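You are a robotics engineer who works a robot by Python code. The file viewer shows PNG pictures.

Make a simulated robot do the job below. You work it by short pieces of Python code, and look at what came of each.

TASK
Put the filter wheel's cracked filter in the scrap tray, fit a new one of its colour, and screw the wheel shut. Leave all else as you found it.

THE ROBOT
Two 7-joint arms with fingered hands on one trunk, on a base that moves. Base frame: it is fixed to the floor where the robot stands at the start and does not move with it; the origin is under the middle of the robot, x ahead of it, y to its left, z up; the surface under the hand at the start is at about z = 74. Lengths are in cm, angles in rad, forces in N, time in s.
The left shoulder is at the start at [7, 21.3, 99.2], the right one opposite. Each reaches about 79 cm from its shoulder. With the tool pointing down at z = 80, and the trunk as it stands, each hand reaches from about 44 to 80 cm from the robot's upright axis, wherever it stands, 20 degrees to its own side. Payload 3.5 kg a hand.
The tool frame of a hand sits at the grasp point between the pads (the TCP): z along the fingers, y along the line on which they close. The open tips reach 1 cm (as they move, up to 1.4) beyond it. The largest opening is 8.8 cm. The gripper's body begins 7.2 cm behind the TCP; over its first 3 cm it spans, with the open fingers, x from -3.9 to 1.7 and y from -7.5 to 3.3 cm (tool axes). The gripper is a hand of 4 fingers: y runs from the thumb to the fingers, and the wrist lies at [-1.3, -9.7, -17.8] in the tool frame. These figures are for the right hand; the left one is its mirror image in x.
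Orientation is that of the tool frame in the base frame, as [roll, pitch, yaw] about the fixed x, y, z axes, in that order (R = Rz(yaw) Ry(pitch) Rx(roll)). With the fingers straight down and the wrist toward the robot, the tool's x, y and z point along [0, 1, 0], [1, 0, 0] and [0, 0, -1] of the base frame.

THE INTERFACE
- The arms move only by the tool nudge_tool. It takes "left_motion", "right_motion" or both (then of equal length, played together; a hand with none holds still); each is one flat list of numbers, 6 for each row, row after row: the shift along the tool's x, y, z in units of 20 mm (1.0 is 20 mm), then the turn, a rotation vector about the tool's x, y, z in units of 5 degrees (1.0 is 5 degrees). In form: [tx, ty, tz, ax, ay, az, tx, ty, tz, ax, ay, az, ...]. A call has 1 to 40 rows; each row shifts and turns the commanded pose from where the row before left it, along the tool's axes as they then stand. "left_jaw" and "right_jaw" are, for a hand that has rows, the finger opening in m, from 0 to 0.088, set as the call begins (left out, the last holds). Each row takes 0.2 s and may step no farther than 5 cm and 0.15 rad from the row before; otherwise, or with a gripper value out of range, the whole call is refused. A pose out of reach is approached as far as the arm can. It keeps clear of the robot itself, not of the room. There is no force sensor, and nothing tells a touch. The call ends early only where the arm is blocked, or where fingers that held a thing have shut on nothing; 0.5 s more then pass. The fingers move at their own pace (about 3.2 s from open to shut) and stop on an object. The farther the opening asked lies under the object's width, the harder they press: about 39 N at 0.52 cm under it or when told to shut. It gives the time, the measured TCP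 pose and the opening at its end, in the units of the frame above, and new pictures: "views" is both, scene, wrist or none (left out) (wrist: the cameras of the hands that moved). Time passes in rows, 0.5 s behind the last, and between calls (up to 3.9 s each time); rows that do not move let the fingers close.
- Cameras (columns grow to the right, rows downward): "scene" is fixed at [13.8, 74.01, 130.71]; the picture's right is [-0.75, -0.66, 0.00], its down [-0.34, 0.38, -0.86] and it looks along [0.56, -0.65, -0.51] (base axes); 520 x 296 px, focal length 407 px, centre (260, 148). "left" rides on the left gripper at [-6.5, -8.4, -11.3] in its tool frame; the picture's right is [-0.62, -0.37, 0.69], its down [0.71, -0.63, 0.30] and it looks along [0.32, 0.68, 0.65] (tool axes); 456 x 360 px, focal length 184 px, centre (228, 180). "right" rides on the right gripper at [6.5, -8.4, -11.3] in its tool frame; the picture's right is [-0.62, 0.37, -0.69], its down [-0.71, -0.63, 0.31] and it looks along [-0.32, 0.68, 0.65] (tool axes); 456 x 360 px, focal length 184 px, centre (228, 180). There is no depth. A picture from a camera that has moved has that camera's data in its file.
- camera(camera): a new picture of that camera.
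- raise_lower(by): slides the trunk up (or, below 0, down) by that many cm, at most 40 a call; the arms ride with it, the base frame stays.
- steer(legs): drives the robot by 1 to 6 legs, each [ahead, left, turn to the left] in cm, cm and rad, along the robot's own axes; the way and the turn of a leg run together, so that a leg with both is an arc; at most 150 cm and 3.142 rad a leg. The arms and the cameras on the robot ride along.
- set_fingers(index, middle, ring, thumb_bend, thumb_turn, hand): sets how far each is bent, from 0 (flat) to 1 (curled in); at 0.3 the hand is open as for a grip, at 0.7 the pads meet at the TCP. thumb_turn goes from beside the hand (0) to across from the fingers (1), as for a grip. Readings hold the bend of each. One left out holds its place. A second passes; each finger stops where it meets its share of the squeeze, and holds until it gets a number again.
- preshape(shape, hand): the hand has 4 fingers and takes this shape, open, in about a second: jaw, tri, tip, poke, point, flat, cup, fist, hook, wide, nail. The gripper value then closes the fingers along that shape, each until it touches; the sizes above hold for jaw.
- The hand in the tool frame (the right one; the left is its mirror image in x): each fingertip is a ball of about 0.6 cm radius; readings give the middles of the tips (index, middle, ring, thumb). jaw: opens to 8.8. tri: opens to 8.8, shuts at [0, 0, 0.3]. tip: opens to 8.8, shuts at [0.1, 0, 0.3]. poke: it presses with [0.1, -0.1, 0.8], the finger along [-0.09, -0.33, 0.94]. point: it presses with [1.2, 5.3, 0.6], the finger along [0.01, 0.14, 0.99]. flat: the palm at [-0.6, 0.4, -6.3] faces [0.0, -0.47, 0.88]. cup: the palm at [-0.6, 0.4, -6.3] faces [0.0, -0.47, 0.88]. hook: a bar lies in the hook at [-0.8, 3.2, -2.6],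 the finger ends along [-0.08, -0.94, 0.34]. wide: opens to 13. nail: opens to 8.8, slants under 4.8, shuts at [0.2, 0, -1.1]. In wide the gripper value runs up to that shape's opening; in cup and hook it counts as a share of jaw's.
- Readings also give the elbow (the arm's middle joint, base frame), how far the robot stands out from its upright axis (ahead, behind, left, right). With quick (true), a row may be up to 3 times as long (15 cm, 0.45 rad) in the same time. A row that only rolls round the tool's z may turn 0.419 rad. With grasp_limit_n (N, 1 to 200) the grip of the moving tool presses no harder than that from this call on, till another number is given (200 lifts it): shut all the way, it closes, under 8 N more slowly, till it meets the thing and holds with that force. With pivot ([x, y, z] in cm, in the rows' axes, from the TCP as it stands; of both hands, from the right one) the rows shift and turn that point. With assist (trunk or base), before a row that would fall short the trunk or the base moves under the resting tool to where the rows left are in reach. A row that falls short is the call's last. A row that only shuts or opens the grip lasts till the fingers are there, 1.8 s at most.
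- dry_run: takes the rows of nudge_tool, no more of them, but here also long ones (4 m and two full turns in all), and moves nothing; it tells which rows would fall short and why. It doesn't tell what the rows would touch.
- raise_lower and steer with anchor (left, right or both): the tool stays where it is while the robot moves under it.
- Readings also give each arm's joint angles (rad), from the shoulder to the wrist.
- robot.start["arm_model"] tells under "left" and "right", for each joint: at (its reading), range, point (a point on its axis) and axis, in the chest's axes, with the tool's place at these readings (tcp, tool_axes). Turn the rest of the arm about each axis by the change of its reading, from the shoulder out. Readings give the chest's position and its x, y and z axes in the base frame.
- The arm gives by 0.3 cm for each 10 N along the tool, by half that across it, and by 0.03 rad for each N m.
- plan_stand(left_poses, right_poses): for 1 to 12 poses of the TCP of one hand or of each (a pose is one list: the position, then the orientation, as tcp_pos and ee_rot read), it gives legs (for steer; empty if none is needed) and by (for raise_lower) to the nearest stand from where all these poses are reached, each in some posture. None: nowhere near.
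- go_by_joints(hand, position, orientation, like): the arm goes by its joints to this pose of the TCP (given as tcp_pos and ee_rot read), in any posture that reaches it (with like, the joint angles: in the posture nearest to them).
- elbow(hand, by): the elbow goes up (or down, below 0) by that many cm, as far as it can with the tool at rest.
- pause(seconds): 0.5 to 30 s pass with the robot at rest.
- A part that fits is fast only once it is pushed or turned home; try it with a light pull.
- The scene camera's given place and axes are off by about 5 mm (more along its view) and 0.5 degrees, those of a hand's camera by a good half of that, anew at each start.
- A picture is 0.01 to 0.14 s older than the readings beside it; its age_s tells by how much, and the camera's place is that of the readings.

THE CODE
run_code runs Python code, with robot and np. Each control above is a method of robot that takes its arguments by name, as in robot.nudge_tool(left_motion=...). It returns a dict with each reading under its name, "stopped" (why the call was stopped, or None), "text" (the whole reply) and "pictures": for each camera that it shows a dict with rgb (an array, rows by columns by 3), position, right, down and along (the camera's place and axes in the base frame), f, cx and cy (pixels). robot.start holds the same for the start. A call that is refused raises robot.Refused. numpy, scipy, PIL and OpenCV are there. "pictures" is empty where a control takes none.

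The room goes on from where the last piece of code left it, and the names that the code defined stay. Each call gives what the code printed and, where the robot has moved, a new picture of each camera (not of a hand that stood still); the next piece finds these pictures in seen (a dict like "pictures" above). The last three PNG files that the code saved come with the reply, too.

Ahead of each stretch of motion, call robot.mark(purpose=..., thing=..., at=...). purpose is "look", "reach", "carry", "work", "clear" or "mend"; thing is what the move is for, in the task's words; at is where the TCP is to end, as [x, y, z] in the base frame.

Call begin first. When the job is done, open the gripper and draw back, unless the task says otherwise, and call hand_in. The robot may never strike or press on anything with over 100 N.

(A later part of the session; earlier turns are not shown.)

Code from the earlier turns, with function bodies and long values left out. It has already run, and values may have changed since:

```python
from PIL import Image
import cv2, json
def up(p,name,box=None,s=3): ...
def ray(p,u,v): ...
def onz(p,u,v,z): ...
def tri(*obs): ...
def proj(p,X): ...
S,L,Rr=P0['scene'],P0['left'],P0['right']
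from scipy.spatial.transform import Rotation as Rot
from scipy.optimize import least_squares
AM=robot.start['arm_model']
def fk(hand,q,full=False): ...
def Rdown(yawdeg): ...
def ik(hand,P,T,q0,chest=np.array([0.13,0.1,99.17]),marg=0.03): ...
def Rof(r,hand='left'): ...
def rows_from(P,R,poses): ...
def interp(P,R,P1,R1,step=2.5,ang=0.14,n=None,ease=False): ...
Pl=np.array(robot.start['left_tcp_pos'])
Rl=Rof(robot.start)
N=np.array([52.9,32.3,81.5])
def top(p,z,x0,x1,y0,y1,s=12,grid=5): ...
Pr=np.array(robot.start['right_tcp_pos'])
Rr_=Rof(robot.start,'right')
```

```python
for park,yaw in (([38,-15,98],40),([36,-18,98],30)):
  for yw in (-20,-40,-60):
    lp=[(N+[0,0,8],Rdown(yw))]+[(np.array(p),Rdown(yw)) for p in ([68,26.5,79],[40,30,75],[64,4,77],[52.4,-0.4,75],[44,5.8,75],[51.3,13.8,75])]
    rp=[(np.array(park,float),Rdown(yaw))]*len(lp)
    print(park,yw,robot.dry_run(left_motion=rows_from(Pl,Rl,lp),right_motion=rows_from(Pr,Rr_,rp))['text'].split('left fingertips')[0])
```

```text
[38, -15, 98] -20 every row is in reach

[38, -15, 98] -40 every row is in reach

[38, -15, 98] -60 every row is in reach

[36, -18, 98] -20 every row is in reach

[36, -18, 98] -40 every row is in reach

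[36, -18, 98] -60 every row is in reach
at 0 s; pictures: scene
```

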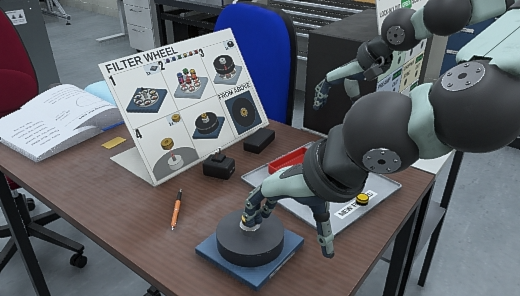

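```python
CMD={'left':(Pl.copy(),Rl.copy()),'right':(Pr.copy(),Rr_.copy())}
LOG=[robot.start]
def yawof(R): return float(np.degrees(np.arctan2(R[1,1],R[0,1])))
def show(r,hand='left'):
    R=Rof(r,hand);P=np.array(r[hand+'_tcp_pos'])
    print('#',len(LOG)-1,'t',r['t'],'stop',r['stopped'],'pos',P,'err',P-CMD[hand][0],'yaw %.1f'%yawof(R),'rerr',Rot.from_matrix(R@CMD[hand][1].T).as_rotvec(degrees=True),'gap',r[hand+'_finger_gap'],'\n   tips',r[hand+'_fingertips'],'bend',r[hand+'_bend'],'chest',r['chest position'])
def play(lp=None,rp=None,jaw=None,rjaw=None,views='both',**kw):
    a=dict(kw)
    if lp is not None:
        a['left_motion']=rows_from(*CMD['left'],lp)
        if jaw is not None:a['left_jaw']=jaw
    if rp is not None:
        a['right_motion']=rows_from(*CMD['right'],rp)
        if rjaw is not None:a['right_jaw']=rjaw
    if views:a['views']=views
    r=robot.nudge_tool(**a)
    if lp is not None:CMD['left']=(np.array(lp[-1][0],float),lp[-1][1])
    if rp is not None:CMD['right']=(np.array(rp[-1][0],float),rp[-1][1])
    LOG.append(r)
    if lp is not None:show(r)
    if rp is not None:show(r,'right')
    if r['stopped']:print(r['text'])
    return r
robot.mark(purpose='reach',thing='thumb nut of the filter wheel',at=[52.9,32.3,82.0])
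r=robot.preshape(shape='tri',hand='left');LOG.append(r);show(r)
lp=interp(*CMD['left'],[49,35,90],Rdown(-50),n=10,ease=True)
rp=interp(*CMD['right'],[38,-15,98],Rdown(40),n=10,ease=True)
r=play(lp,rp,jaw=0.052)
up(r['pictures']['left'],'a.png',s=3);up(r['pictures']['scene'],'b.png',s=3)
```

```text
# 1 t 0.9 stop None pos [36.05 43.24 96.23] err [-0.02  0.01  0.  ] yaw 0.0 rerr [0. 0. 0.] gap 8.64 
   tips [[-0.68, 4.87, 0.17], [0.68, 4.98, 0.22], [2.11, -0.74, -4.13], [0.01, -5.01, 0.09]] bend [0.31, 0.3, 0.92, 0.3, 0.97] chest [0.12, 0.09, 99.17]
# 2 t 4.2 stop None pos [48.7  34.69 89.95] err [-0.3  -0.31 -0.05] yaw -50.1 rerr [ 0.08  0.22 -0.07] gap 4.97 
   tips [[-0.67, 3.21, 0.28], [0.71, 3.15, 0.26], [2.15, -0.57, -4.67], [-0.02, -3.29, 0.25]] bend [0.47, 0.46, 0.95, 0.49, 1.0] chest [0.21, 0.04, 99.06]
# 2 t 4.2 stop None pos [ 37.89 -15.15  97.92] err [-0.11 -0.15 -0.08] yaw 39.9 rerr [ 0.02  0.06 -0.05] gap 8.75 
   tips [[0.43, 4.88, 0.16], [-0.91, 4.99, 0.28], [-2.33, 5.02, 0.0], [0.05, -4.97, 0.18]] bend [0.3, 0.3, 0.3, 0.3, 0.97] chest [0.21, 0.04, 99.06]
at 4 s; pictures: scene, right, left, a.png, b.png
```

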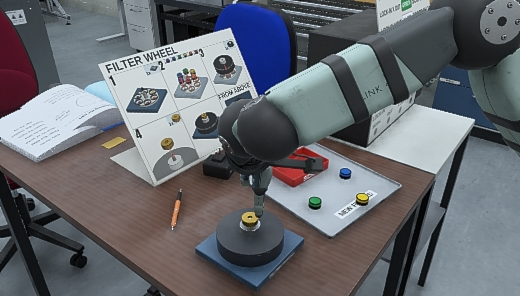

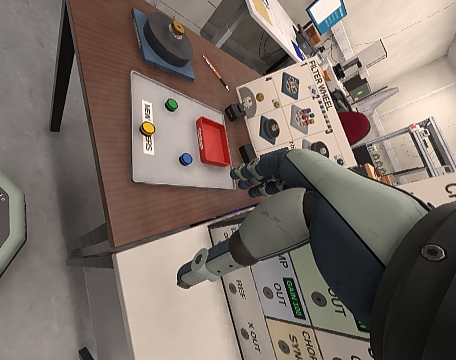

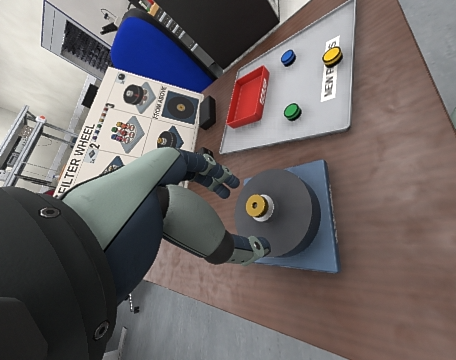

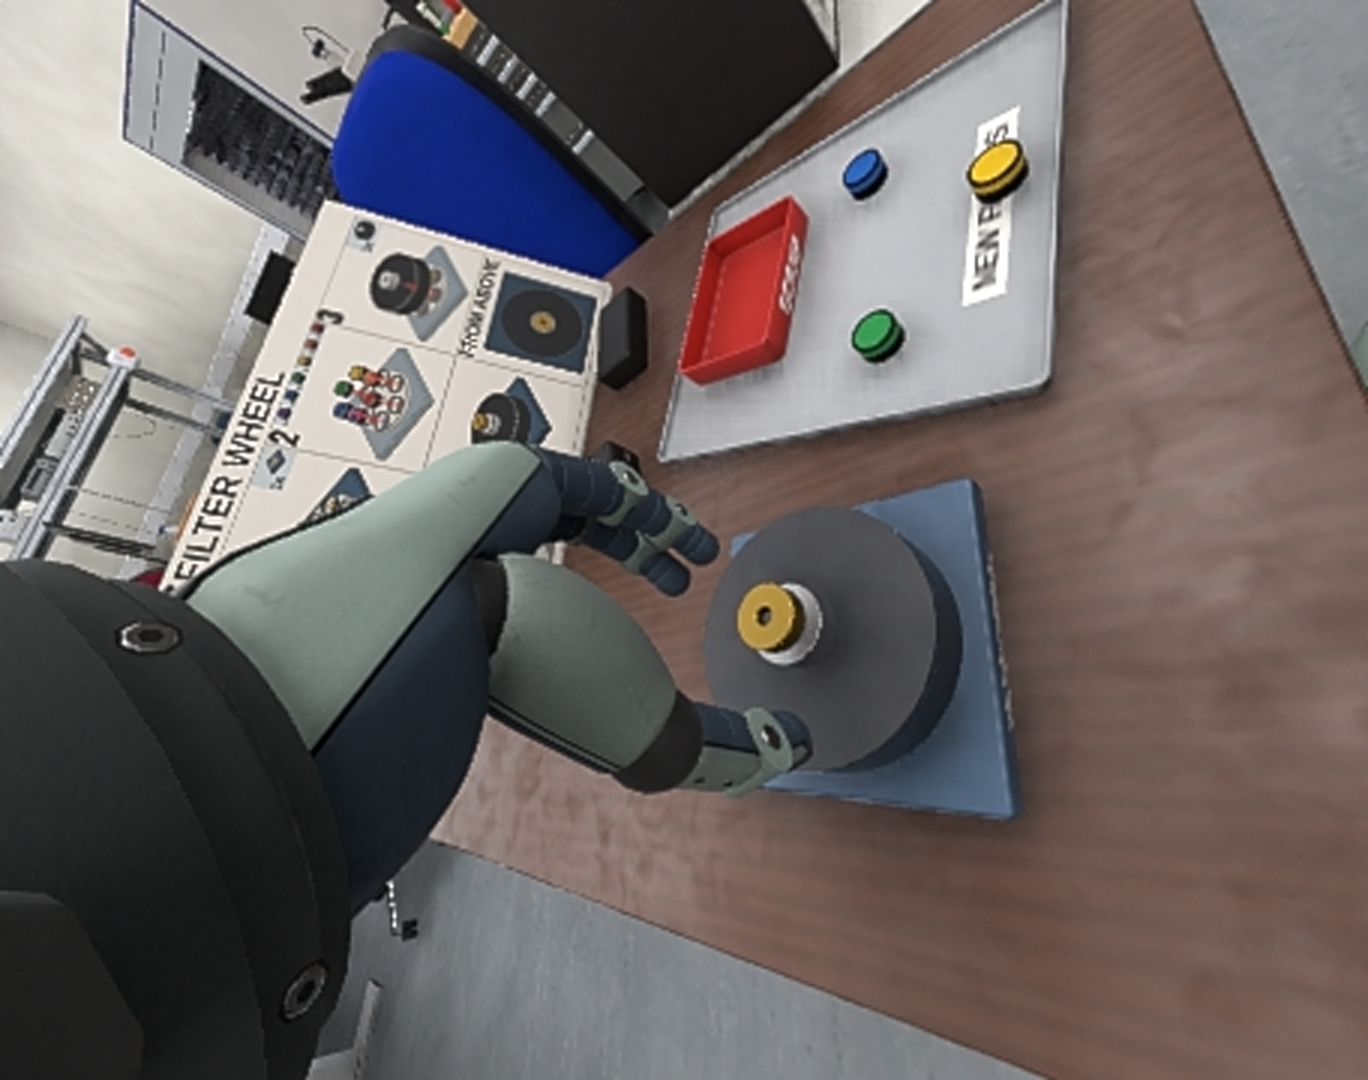

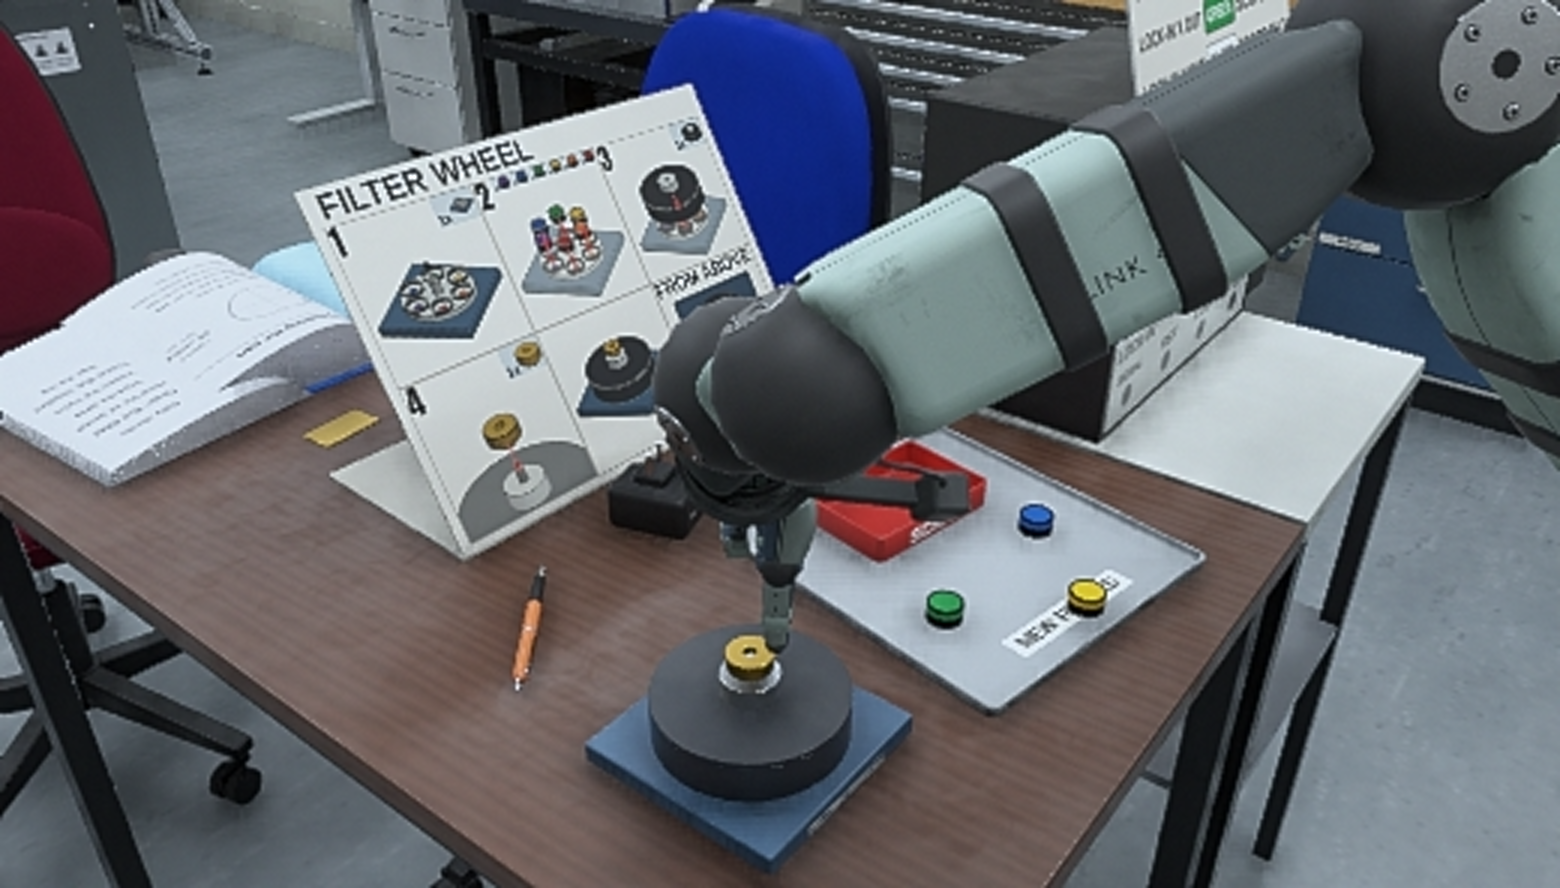

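```python
print(r['text'])
P2=r['pictures']
def zoom(p,c,h,s,grid=10):
    # c: centre in px (continuous coords), h: half size; ticks give continuous pixel coords
    x0,y0=int(round(c[0]))-h,int(round(c[1]))-h
    im=cv2.copyMakeBorder(p['rgb'],200,200,200,200,cv2.BORDER_CONSTANT)[y0+200:y0+200+2*h,x0+200:x0+200+2*h]
    im=cv2.resize(np.ascontiguousarray(im),None,fx=s,fy=s,interpolation=cv2.INTER_CUBIC)
    for x in range((x0//grid+1)*grid,x0+2*h,grid):
        cv2.line(im,((x-x0)*s,0),((x-x0)*s,8),(255,255,0),1);cv2.putText(im,str(x),((x-x0)*s-10,20),0,0.4,(255,255,0),1)
    for y in range((y0//grid+1)*grid,y0+2*h,grid):
        cv2.line(im,(0,(y-y0)*s),(8,(y-y0)*s),(255,255,0),1);cv2.putText(im,str(y),(10,(y-y0)*s+4),0,0.4,(255,255,0),1)
    return im,(x0,y0,s)
def circ(c,r,n=60):
    a=np.linspace(0,2*np.pi,n,endpoint=False)
    return np.asarray(c,float)+np.stack([r*np.cos(a),r*np.sin(a),0*a],-1)
def draw(im,tf,p,X,col=(255,0,0),rad=1):
    for u,v in np.atleast_2d(proj(p,X)):
        cv2.circle(im,(int(round((u-tf[0])*tf[2]-.5)),int(round((v-tf[1])*tf[2]-.5))),rad,col,-1)
def sv(name,*ims): Image.fromarray(np.hstack(ims)).save(name)
Nt=np.array([52.87,32.31,82.23])
sv('a.png',*[zoom(p,proj(p,Nt-[0,0,1]),22,16)[0] for p in (P2['left'],L)])
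sv('b.png',*[zoom(p,proj(p,Nt-[0,0,1]),22,16)[0] for p in (P2['scene'],P2['right'])])
for p in (P2['left'],L,P2['scene'],P2['right']): print(zoom(p,proj(p,Nt-[0,0,1]),22,16)[1])
```

```text
t: 4.2
left_tcp_pos: [48.7, 34.69, 89.95]
left_ee_rot: [-3.138, 0.002, 0.697]
left_finger_gap: 4.97
left_shape: tri
left_bend: [0.47, 0.46, 0.95, 0.49, 1.0]
left_fingertips: [[-0.67, 3.21, 0.28], [0.71, 3.15, 0.26], [2.15, -0.57, -4.67], [-0.02, -3.29, 0.25]]
left_joint angles: [2.539, 0.246, -0.752, 1.576, -1.162, -0.567, -0.763]
left_elbow: [24.75, 30.39, 121.14]
right_tcp_pos: [37.89, -15.15, 97.92]
right_ee_rot: [-3.141, -0.001, 2.268]
right_finger_gap: 8.75
right_shape: jaw
right_bend: [0.3, 0.3, 0.3, 0.3, 0.97]
right_fingertips: [[0.43, 4.88, 0.16], [-0.91, 4.99, 0.28], [-2.33, 5.02, 0.0], [0.05, -4.97, 0.18]]
right_joint angles: [2.71, 0.983, 1.192, 2.276, 1.049, -0.442, -0.75]
right_elbow: [15.56, -44.15, 115.27]
left joints allow a turn about the tool's z of: [0.698, -1.222]
right joints allow a turn about the tool's z of: [2.618, -3.142]
trunk travel left (down, up): [-55.5, 28.5]
robot x, y, heading: [-0.2, -0.25, 0.0]
stands out: [53.7, 26.5, 51.2, 51.2]
chest position: [0.21, 0.04, 99.06]
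chest axes: [[1.0, 0.0, -0.0026], [0.0, 1.0, -0.0002], [0.0026, 0.0002, 1.0]]
(236, 185, 16)
(271, 97, 16)
(227, 199, 16)
(152, 8, 16)
at 4 s; pictures: a.png, b.png
```

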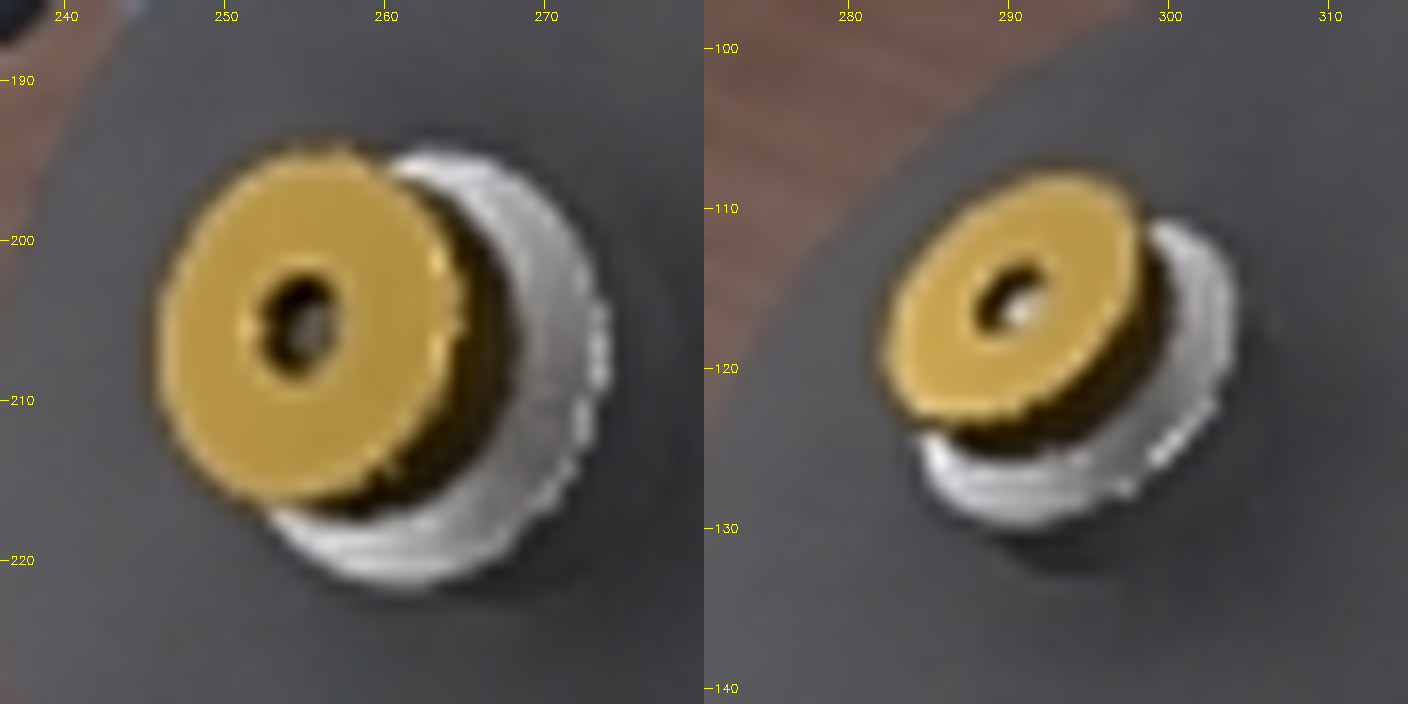

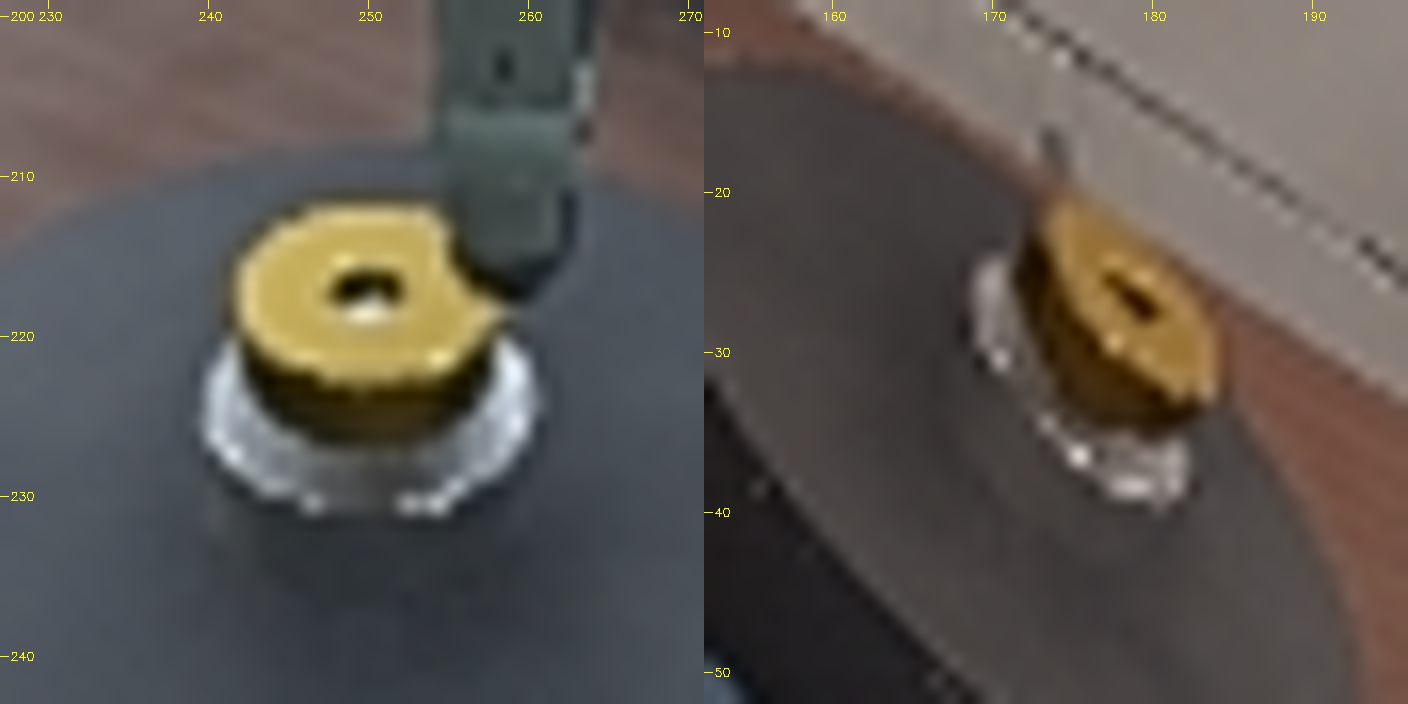

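```python
L2,S2,R2=P2['left'],P2['scene'],P2['right']
print(tri((L2,254.8,205.4),(L,290.25,115.75),(S2,249.9,217.4),(R2,178.6,26.6)))
print(tri((L2,254.8,205.4),(L,290.25,115.75)))
LM={'green':[51.32,13.84,75.68],'yellow':[43.9,5.77,75.9],'blue':[52.43,-0.4,75.7],'pNR':[45.42,24.5,76],'pNL':[45.08,38.8,76.01],'pFL':[59.71,39.77,75.71],'pFR':[61.03,25.62,75.64],'pen0':[77.62,28.9,74.95],'pen1':[67.97,38.94,74.93]}
views={'L0':L,'L2':L2,'S':S2,'R0':Rr,'R2':R2}
def sheet(names,LM,views,h=12,s=12):
    rows=[]
    for n in names:
        row=[]
        for k,p in views.items():
            uv=proj(p,LM[n]);H,W=p['rgb'].shape[:2]
            if 0<uv[0]<W and 0<uv[1]<H:
                im,tf=zoom(p,uv,h,s,grid=5);draw(im,tf,p,LM[n],rad=2)
            else: im=np.zeros((2*h*s,2*h*s,3),np.uint8)
            cv2.putText(im,n+' '+k,(60,2*h*s-8),0,0.5,(0,255,255),1)
            row.append(im)
        rows.append(np.hstack(row))
    return np.vstack(rows)
sv('a.png',sheet(['green','yellow','blue'],LM,views))
sv('b.png',sheet(['pNR','pNL','pFL','pFR'],LM,views))
def tips(r,hand='left'):
    return np.array(r[hand+'_tcp_pos'])+np.array(r[hand+'_fingertips'])@Rof(r,hand).T
ims=[]
for rr in (LOG[0],LOG[2]):
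    p=rr['pictures']['left'];im,tf=zoom(p,(235,225),65,6)
    for t in tips(rr):
        uv=proj(p,t);d=np.linalg.norm(t-p['position'])
        cv2.circle(im,(int((uv[0]-tf[0])*6),int((uv[1]-tf[1])*6)),int(0.6/d*p['f']*6),(255,0,0),1)
    ims.append(im)
sv('c.png',*ims)
```

```text
(array([52.89, 32.22, 82.27]), [0.18, 0.13, 0.23, 0.48])
(array([52.42, 32.37, 82.59]), [0.0, 0.0])
at 4 s; pictures: a.png, b.png, c.png
```

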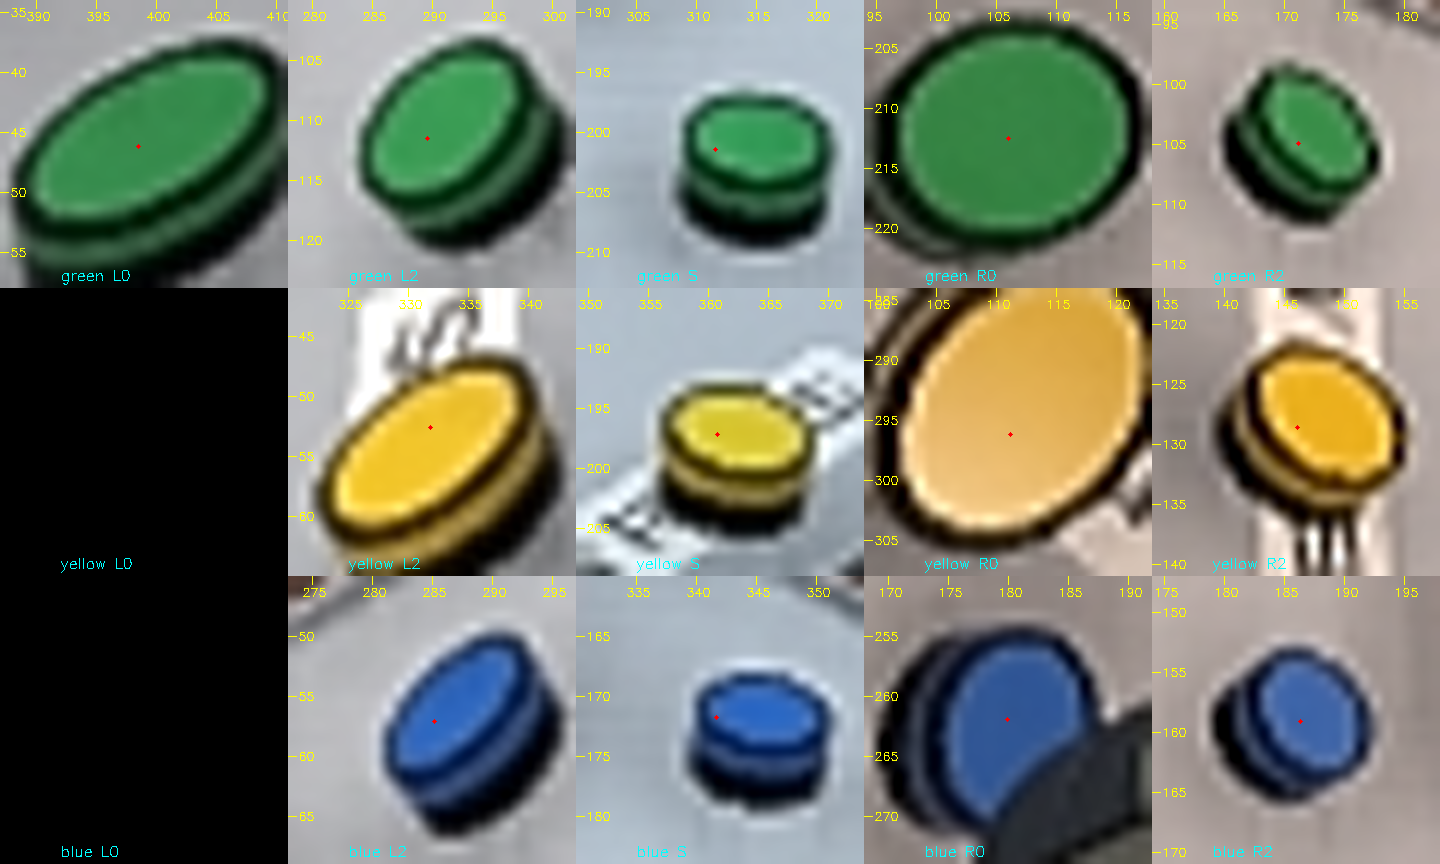

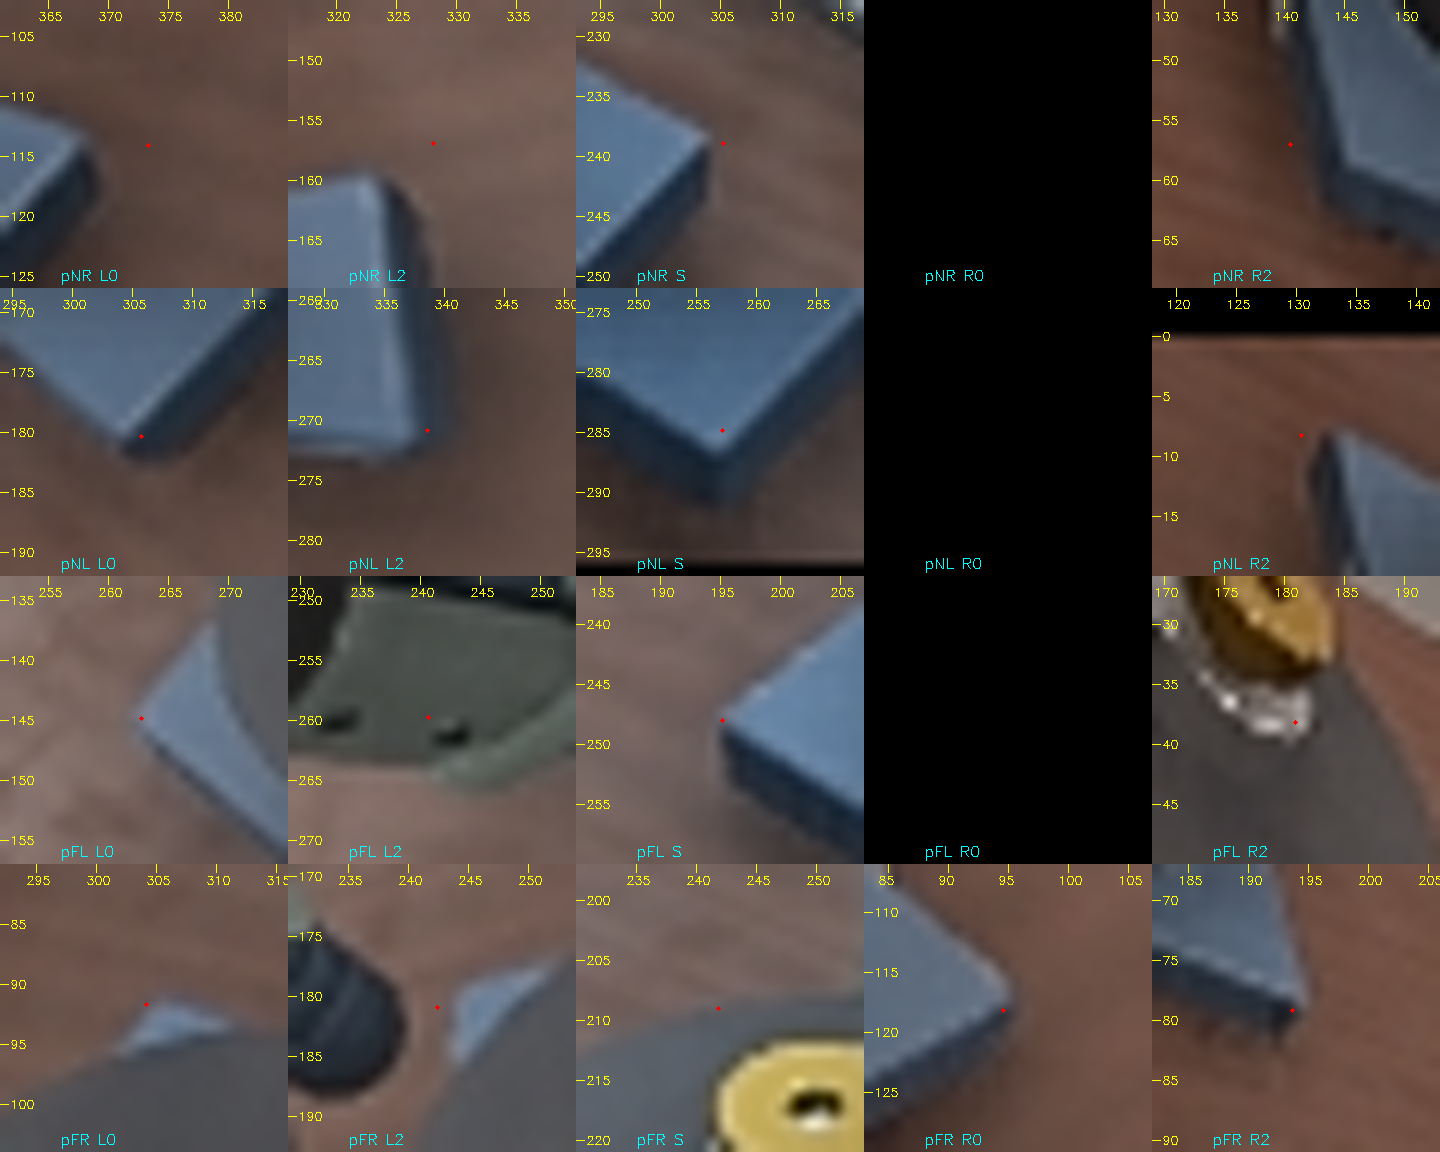

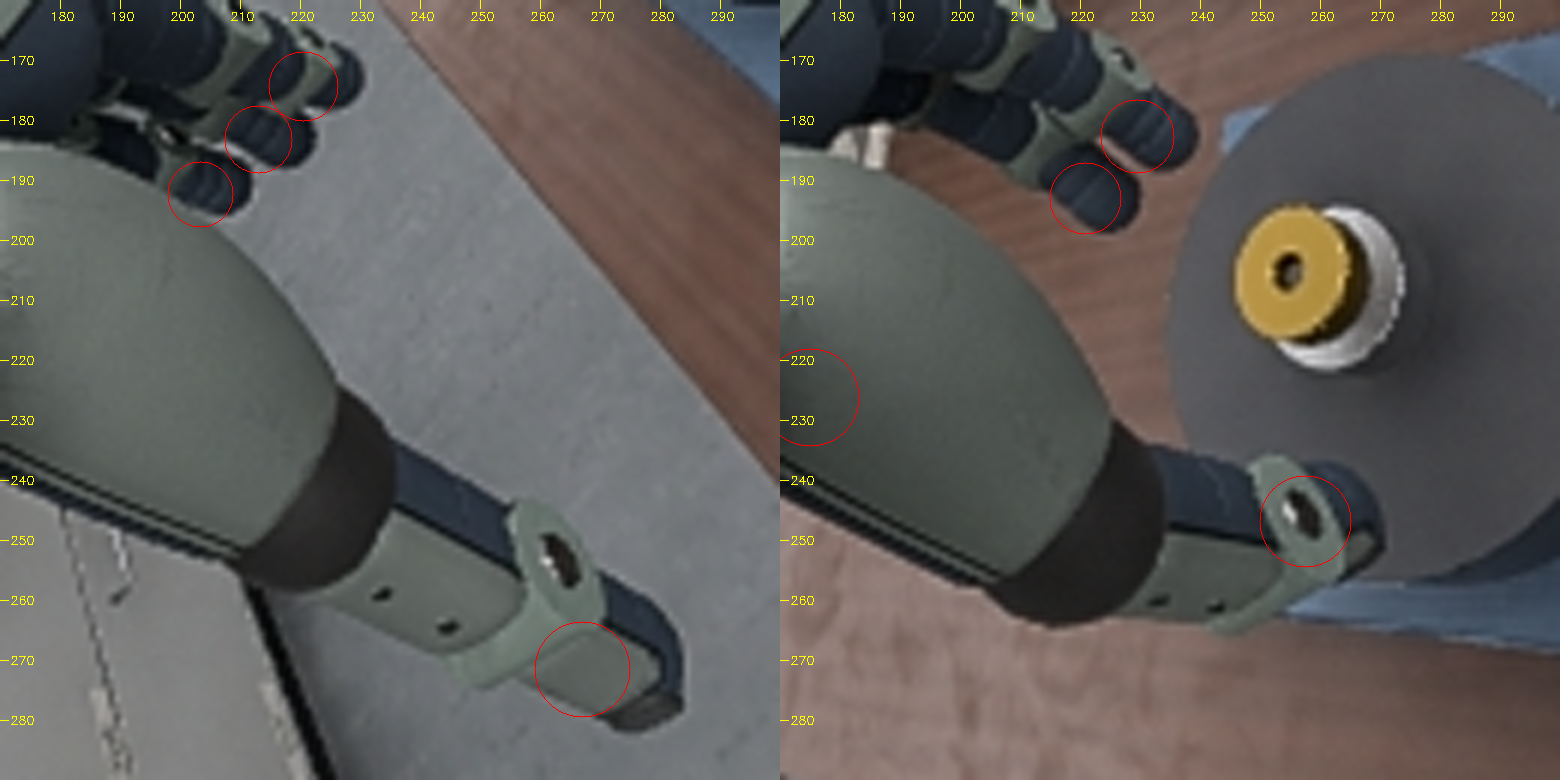

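```python
lp=interp(*CMD['left'],[52.95,32.55,85.3],Rdown(-80),n=6,ease=True)
N=np.array([52.95,32.55,82.2])
print(robot.dry_run(left_motion=rows_from(*CMD['left'],lp+[(N,Rdown(y)) for y in range(-80,170,10)]))['text'])
r=play(lp,jaw=0.048)
print([l for l in r['text'].split('\n') if 'allow' in l or 'left_joint' in l])
p=r['pictures']['left'];im,tf=zoom(p,proj(p,Nt),30,16);print(tf);sv('a.png',im)
```

```text
every row is in reach
left fingertips at the last pose, as now bent (base frame): [[50.1, 34.1, 81.9], [49.6, 32.8, 81.9], [52.7, 30.2, 86.9], [56.0, 31.2, 82.0]]
# 3 t 6.0 stop None pos [52.83 32.2  85.41] err [-0.12 -0.35  0.11] yaw -79.7 rerr [ 0.36 -0.17  0.26] gap 4.73 
   tips [[-0.71, 2.92, 0.34], [0.73, 3.04, 0.26], [2.15, -0.57, -4.67], [0.1, -3.02, 0.22]] bend [0.49, 0.48, 0.95, 0.5, 1.0] chest [0.27, -0.05, 99.08]
['left_joint angles: [2.239, 0.468, -0.326, 1.108, -1.199, -0.946, -0.911]', "left joints allow a turn about the tool's z of: [0.175, -2.094]"]
(227, 189, 16)
at 6 s; pictures: scene, left, a.png
```

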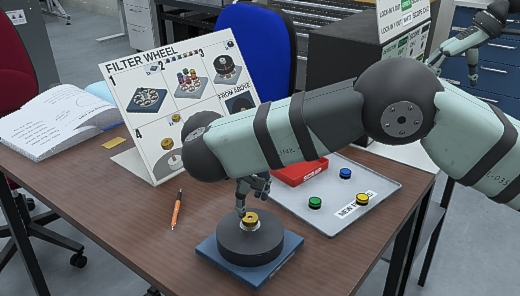

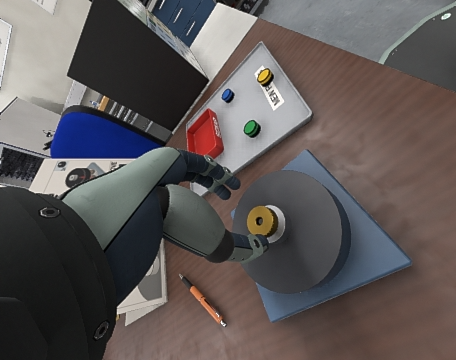

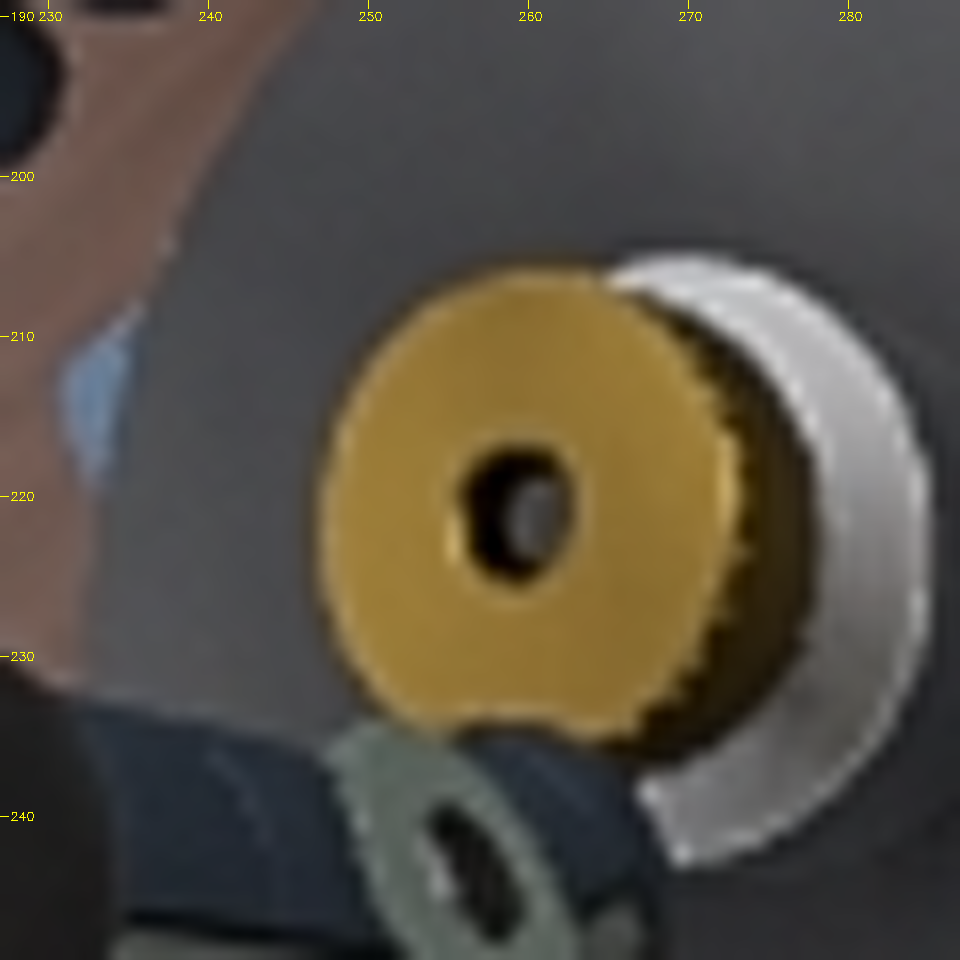

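```python
L3=LOG[3]['pictures']['left']
VW={'L0':('left',L),'L2':('left',L2),'L3':('left',L3),'S':('scene',S2),'R0':('right',Rr),'R2':('right',R2)}
OBS={}
def addo(n,v,uv): OBS.setdefault(n,{})[v]=np.array(uv,float)
for v,uv in {'L2':(254.8,205.4),'L0':(290.25,115.75),'S':(249.9,217.4),'R2':(178.6,26.6),'L3':(227+518/16,189+516/16)}.items(): addo('nut',v,uv)
for n,v,a,b in [('pNR','L0',(148,145),(82,138)),('pNR','L2',(433,143),(378,180)),('pNR','S',(723,143),(706,138)),('pNR','R2',(1290,144),(1345,168)),
 ('pNL','L0',(141,436),(121,438)),('pNL','L2',(427,430),(405,445)),('pNL','S',(722,430),(720,450)),('pNL','R2',(1301,435),(1338,430)),
 ('pFL','L0',(141,718),(137,718)),('pFL','S',(722,720),(720,720)),
 ('pFR','L0',(146,1004),(162,1003)),('pFR','L2',(437,1007),(457,985)),('pFR','R0',(1003,1010),(1008,997)),('pFR','R2',(1292,1010),(1303,998))]:
    addo(n,v,proj(VW[v][1],LM[n])+(np.array(b)-a)/12)
LM['nut']=list(Nt)
def blob(p,uv,h=22,thr=0.62):
    im,tf=zoom(p,uv,h,8,grid=10000);im=im.astype(float)
    c=im[h*8-6:h*8+6,h*8-6:h*8+6].reshape(-1,3).mean(0)
    cosang=(im@c)/(np.linalg.norm(im,axis=2)*np.linalg.norm(c)+1e-6)
    m=((cosang>0.965)&((im@c)/(c@c)>thr)).astype(np.uint8)
    m=cv2.morphologyEx(m,cv2.MORPH_OPEN,cv2.getStructuringElement(cv2.MORPH_ELLIPSE,(15,15)))
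    n,lab,st,ce=cv2.connectedComponentsWithStats(m);k=lab[h*8,h*8]
    return (ce[k]+.5)/8+tf[:2],st[k,4]/64
for n in ('green','yellow','blue'):
    for v,(c,p) in VW.items():
        uv=proj(p,LM[n])
        if 0<uv[0]<p['rgb'].shape[1] and 0<uv[1]<p['rgb'].shape[0] and (n,v)!=('blue','R0'):
            b,a=blob(p,uv);addo(n,v,b);print(n,v,b,b-uv,a)
def corr(p,d,e=None):
    C=np.array([p['right'],p['down'],p['along']],float).T
    u,_,vt=np.linalg.svd(C);C=u@vt
    if e is not None:d=d+e
    C2=C@Rot.from_rotvec(d[3:6]).as_matrix()
    q=dict(p);q['position']=np.array(p['position'])+C@d[:3];q['right'],q['down'],q['along']=C2.T
    return q
HM=np.full((360,456),255,np.uint8)
cv2.fillPoly(HM,[np.array([[0,180],[60,185],[150,140],[200,140],[255,175],[255,215],[290,240],[290,290],[210,275],[165,250],[125,310],[110,360],[0,360]])],0)
sift=cv2.SIFT_create(contrastThreshold=0.02)
FE={}
def feats(v):
    if v not in FE:
        c,p=VW[v];g=cv2.cvtColor(p['rgb'],cv2.COLOR_RGB2GRAY)
        k,d=sift.detectAndCompute(g,HM if c=='left' else (np.ascontiguousarray(HM[:,::-1]) if c=='right' else None))
        FE[v]=(np.array([x.pt for x in k])+0.25,d)
    return FE[v]
def dirs(p,uv):
    d=np.array(p['along'])+np.outer((uv[:,0]-p['cx'])/p['f'],p['right'])+np.outer((uv[:,1]-p['cy'])/p['f'],p['down'])
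    return d
def samp(p,q,a,b):
    d1,d2=dirs(p,a),dirs(q,b);t=np.array(q['position'])-p['position']
    n1=np.cross(t,d2);n2=np.cross(d1,t)
    e=(d1*n1).sum(1)
    g=((n1@p['right'])**2+(n1@p['down'])**2)/p['f']**2+((n2@q['right'])**2+(n2@q['down'])**2)/q['f']**2
    return e/np.sqrt(g)
CAL={c:np.zeros(6) for c in ('left','right','scene')}
MT={}
def match(v,w,th=4):
    (a,da),(b,db)=feats(v),feats(w)
    ms=cv2.BFMatcher().knnMatch(da,db,k=2)
    g=[(m.queryIdx,m.trainIdx) for m,n in ms if m.distance<0.7*n.distance]
    if len(g)<4:return
    g=np.array(g);A,B=a[g[:,0]],b[g[:,1]]
    e=samp(corr(VW[v][1],CAL[VW[v][0]]),corr(VW[w][1],CAL[VW[w][0]]),A,B);k=abs(e)<th
    if k.sum()>=4:MT[(v,w)]=(A[k],B[k])
import itertools
for v,w in itertools.combinations(VW,2):match(v,w)
print({k:len(x[0]) for k,x in MT.items()})
def BA(sp=0.04,sr=0.0012):
    global VC
    cs=['left','right','scene'];vs=list(VW);ns=[n for n in OBS if len(OBS[n])>1]
    x0=np.r_[np.concatenate([CAL[c] for c in cs]),np.zeros(6*len(vs)),np.concatenate([LM[n] for n in ns])]
    sig=np.r_[[.28]*3,[.005]*3,[.28]*3,[.005]*3,[.5,.5,.8],[.009]*3,np.tile([sp]*3+[sr]*3,len(vs))]
    def cams(x): return {v:corr(VW[v][1],x[6*cs.index(VW[v][0]):][:6],x[18+6*i:24+6*i]) for i,v in enumerate(vs)}
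    def rob(e): return np.sign(e)*np.sqrt(2*np.log1p(e*e/2))
    def f(x):
        C=cams(x);X=x[len(sig):].reshape(-1,3);out=[x[:len(sig)]/sig]
        for i,n in enumerate(ns):
            for v,uv in OBS[n].items(): out.append(rob((proj(C[v],X[i])-uv)/(0.5 if n[0]=='p' else 0.2)))
        for (v,w),(A,B) in MT.items(): out.append(rob(samp(C[v],C[w],A,B)/0.35))
        return np.concatenate(out)
    s=least_squares(f,x0,x_scale=np.r_[sig,np.full(3*len(ns),.1)],max_nfev=40)
    sd=np.sqrt(np.diag(np.linalg.inv(s.jac.T@s.jac)))
    for i,c in enumerate(cs):
        CAL[c]=s.x[6*i:6*i+6];print(c,CAL[c][:3],np.degrees(CAL[c][3:]),'+-',sd[6*i:6*i+3],np.degrees(sd[6*i+3:6*i+6]))
    VC=cams(s.x);X=s.x[len(sig):].reshape(-1,3)
    for i,v in enumerate(vs):print(v,s.x[18+6*i:21+6*i],np.degrees(s.x[21+6*i:24+6*i]),end='; ')
    print()
    for i,n in enumerate(ns):
        LM[n]=X[i];print(n,X[i],sd[len(sig)+3*i:][:3],{v:round(float(np.linalg.norm(proj(VC[v],X[i])-uv)),1) for v,uv in OBS[n].items()})
BA()
```

```text
green L0 [399.28  45.49] [ 0.77 -0.69] 167.546875
green L2 [290.89 110.3 ] [ 1.23 -1.27] 97.46875
green L3 [249.86 127.11] [ 1.25 -0.99] 86.546875
green S [315.1  200.73] [ 3.44 -0.76] 50.0625
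green R0 [106.41 212.1 ] [ 0.33 -0.47] 244.0
green R2 [172.61 103.6 ] [ 1.42 -1.35] 50.015625
yellow L2 [331.36  54.2 ] [-0.53  1.58] 123.140625
yellow L3 [263.45  75.33] [0.54 2.11] 72.671875
yellow S [362.72 196.97] [ 1.94 -0.27] 52.875
yellow R0 [112.28 293.73] [ 1.06 -2.46] 320.140625
yellow R2 [148.65 127.68] [ 2.5  -0.97] 81.265625
blue L2 [286.83  55.99] [ 1.66 -1.13] 61.453125
blue L3 [225.92  94.09] [ 1.37 -1.  ] 40.296875
blue S [345.73 171.29] [ 3.98 -0.52] 44.8125
blue R2 [187.23 158.5 ] [ 0.84 -0.63] 56.40625
{('L0', 'L2'): 7, ('L0', 'S'): 20, ('L0', 'R0'): 12, ('L0', 'R2'): 16, ('L2', 'L3'): 22, ('L2', 'S'): 47, ('L2', 'R0'): 43, ('L2', 'R2'): 17, ('L3', 'S'): 10, ('L3', 'R0'): 6, ('S', 'R0'): 41, ('S', 'R2'): 32, ('R0', 'R2'): 41}
left [-0.39  0.12 -0.22] [-0.02  0.06 -0.05] +- [0.14 0.09 0.14] [0.11 0.09 0.11]
right [-0.2   0.02  0.29] [ 0.04 -0.05 -0.26] +- [0.14 0.1  0.14] [0.11 0.11 0.11]
scene [-0.3   0.1   0.28] [ 0.02 -0.26 -0.09] +- [0.18 0.23 0.23] [0.14 0.14 0.12]
L0 [ 0.   -0.01 -0.  ] [ 0.    0.02 -0.  ]; L2 [-0.    0.03 -0.01] [-0.02 -0.04 -0.  ]; L3 [-0.01 -0.02  0.  ] [0.02 0.03 0.01]; S [-0.  0.  0.] [ 0. -0. -0.]; R0 [-0.    0.    0.01] [-0.01 -0.01  0.  ]; R2 [-0.   -0.   -0.01] [ 0.01  0.01 -0.02]; 
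nut [53.27 32.43 82.01] [0.07 0.07 0.21] {'L2': 0.1, 'L0': 0.0, 'S': 0.0, 'R2': 0.1, 'L3': 0.0}
pNR [46.45 24.66 75.56] [0.08 0.08 0.22] {'L0': 0.5, 'L2': 0.4, 'S': 0.2, 'R2': 0.2}
pNL [45.57 39.27 75.72] [0.08 0.08 0.23] {'L0': 0.1, 'L2': 0.2, 'S': 0.4, 'R2': 0.4}
pFL [60.28 40.09 75.51] [0.22 0.13 0.31] {'L0': 0.1, 'S': 0.1}
pFR [60.9  25.56 75.81] [0.12 0.08 0.24] {'L0': 0.4, 'L2': 0.3, 'R0': 0.1, 'R2': 0.2}
green [51.29 13.86 75.94] [0.06 0.06 0.2 ] {'L0': 0.1, 'L2': 0.0, 'L3': 0.1, 'S': 0.2, 'R0': 0.0, 'R2': 0.0}
yellow [44.24  5.9  75.92] [0.06 0.07 0.2 ] {'L2': 0.1, 'L3': 0.1, 'S': 0.1, 'R0': 0.0, 'R2': 0.1}
blue [52.3  -0.39 75.9 ] [0.08 0.08 0.2 ] {'L2': 0.1, 'L3': 0.1, 'S': 0.0, 'R2': 0.0}
at 6 s; pictures: none, as the robot has not moved
```

```python
def cam(r,c='left'): return corr(r['pictures'][c],CAL[c])
def drawtips(im,tf,p,rr,col=(255,0,0)):
    for i,t in enumerate(tips(rr)):
        if i==2:continue
        uv=proj(p,t);d=np.linalg.norm(t-p['position'])
        cv2.circle(im,(int((uv[0]-tf[0])*tf[2]),int((uv[1]-tf[1])*tf[2])),int(0.6/d*p['f']*tf[2]),col,1)
ims=[]
p=cam(LOG[3]);im,tf=zoom(p,(245,218),48,8);drawtips(im,tf,p,LOG[3]);ims.append(im)
p=cam(LOG[3],'scene');im,tf=zoom(p,(252,205),32,12);drawtips(im,tf,p,LOG[3]);ims.append(im)
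sv('a.png',*ims)
rc=robot.camera(camera='right')
C0=LM['nut'][:2].copy()
def c3(z,c=None):return np.r_[C0 if c is None else c,z]
rings=[(82.0,1.4),(81.0,1.4),(80.7,1.8),(79.1,1.8),(79.1,5.9),(75.7,5.9)]
ims=[]
for p,h,s in ((VC['L3'],32,12),(VC['S'],24,16)):
    im,tf=zoom(p,proj(p,c3(81)),h,s)
    for z,rad in rings:draw(im,tf,p,circ(c3(z),rad))
    ims.append(im)
sv('b.png',*ims)
ims=[]
for p,h,s in ((VC['L3'],77,5),(cam(rc,'right'),35,11)):
    im,tf=zoom(p,proj(p,c3(79)),h,s)
    for z,rad in rings:draw(im,tf,p,circ(c3(z),rad))
    drawtips(im,tf,p,LOG[3])
    ims.append(im)
sv('c.png',*ims)
```

```text
at 6 s; pictures: a.png, b.png, c.png
```

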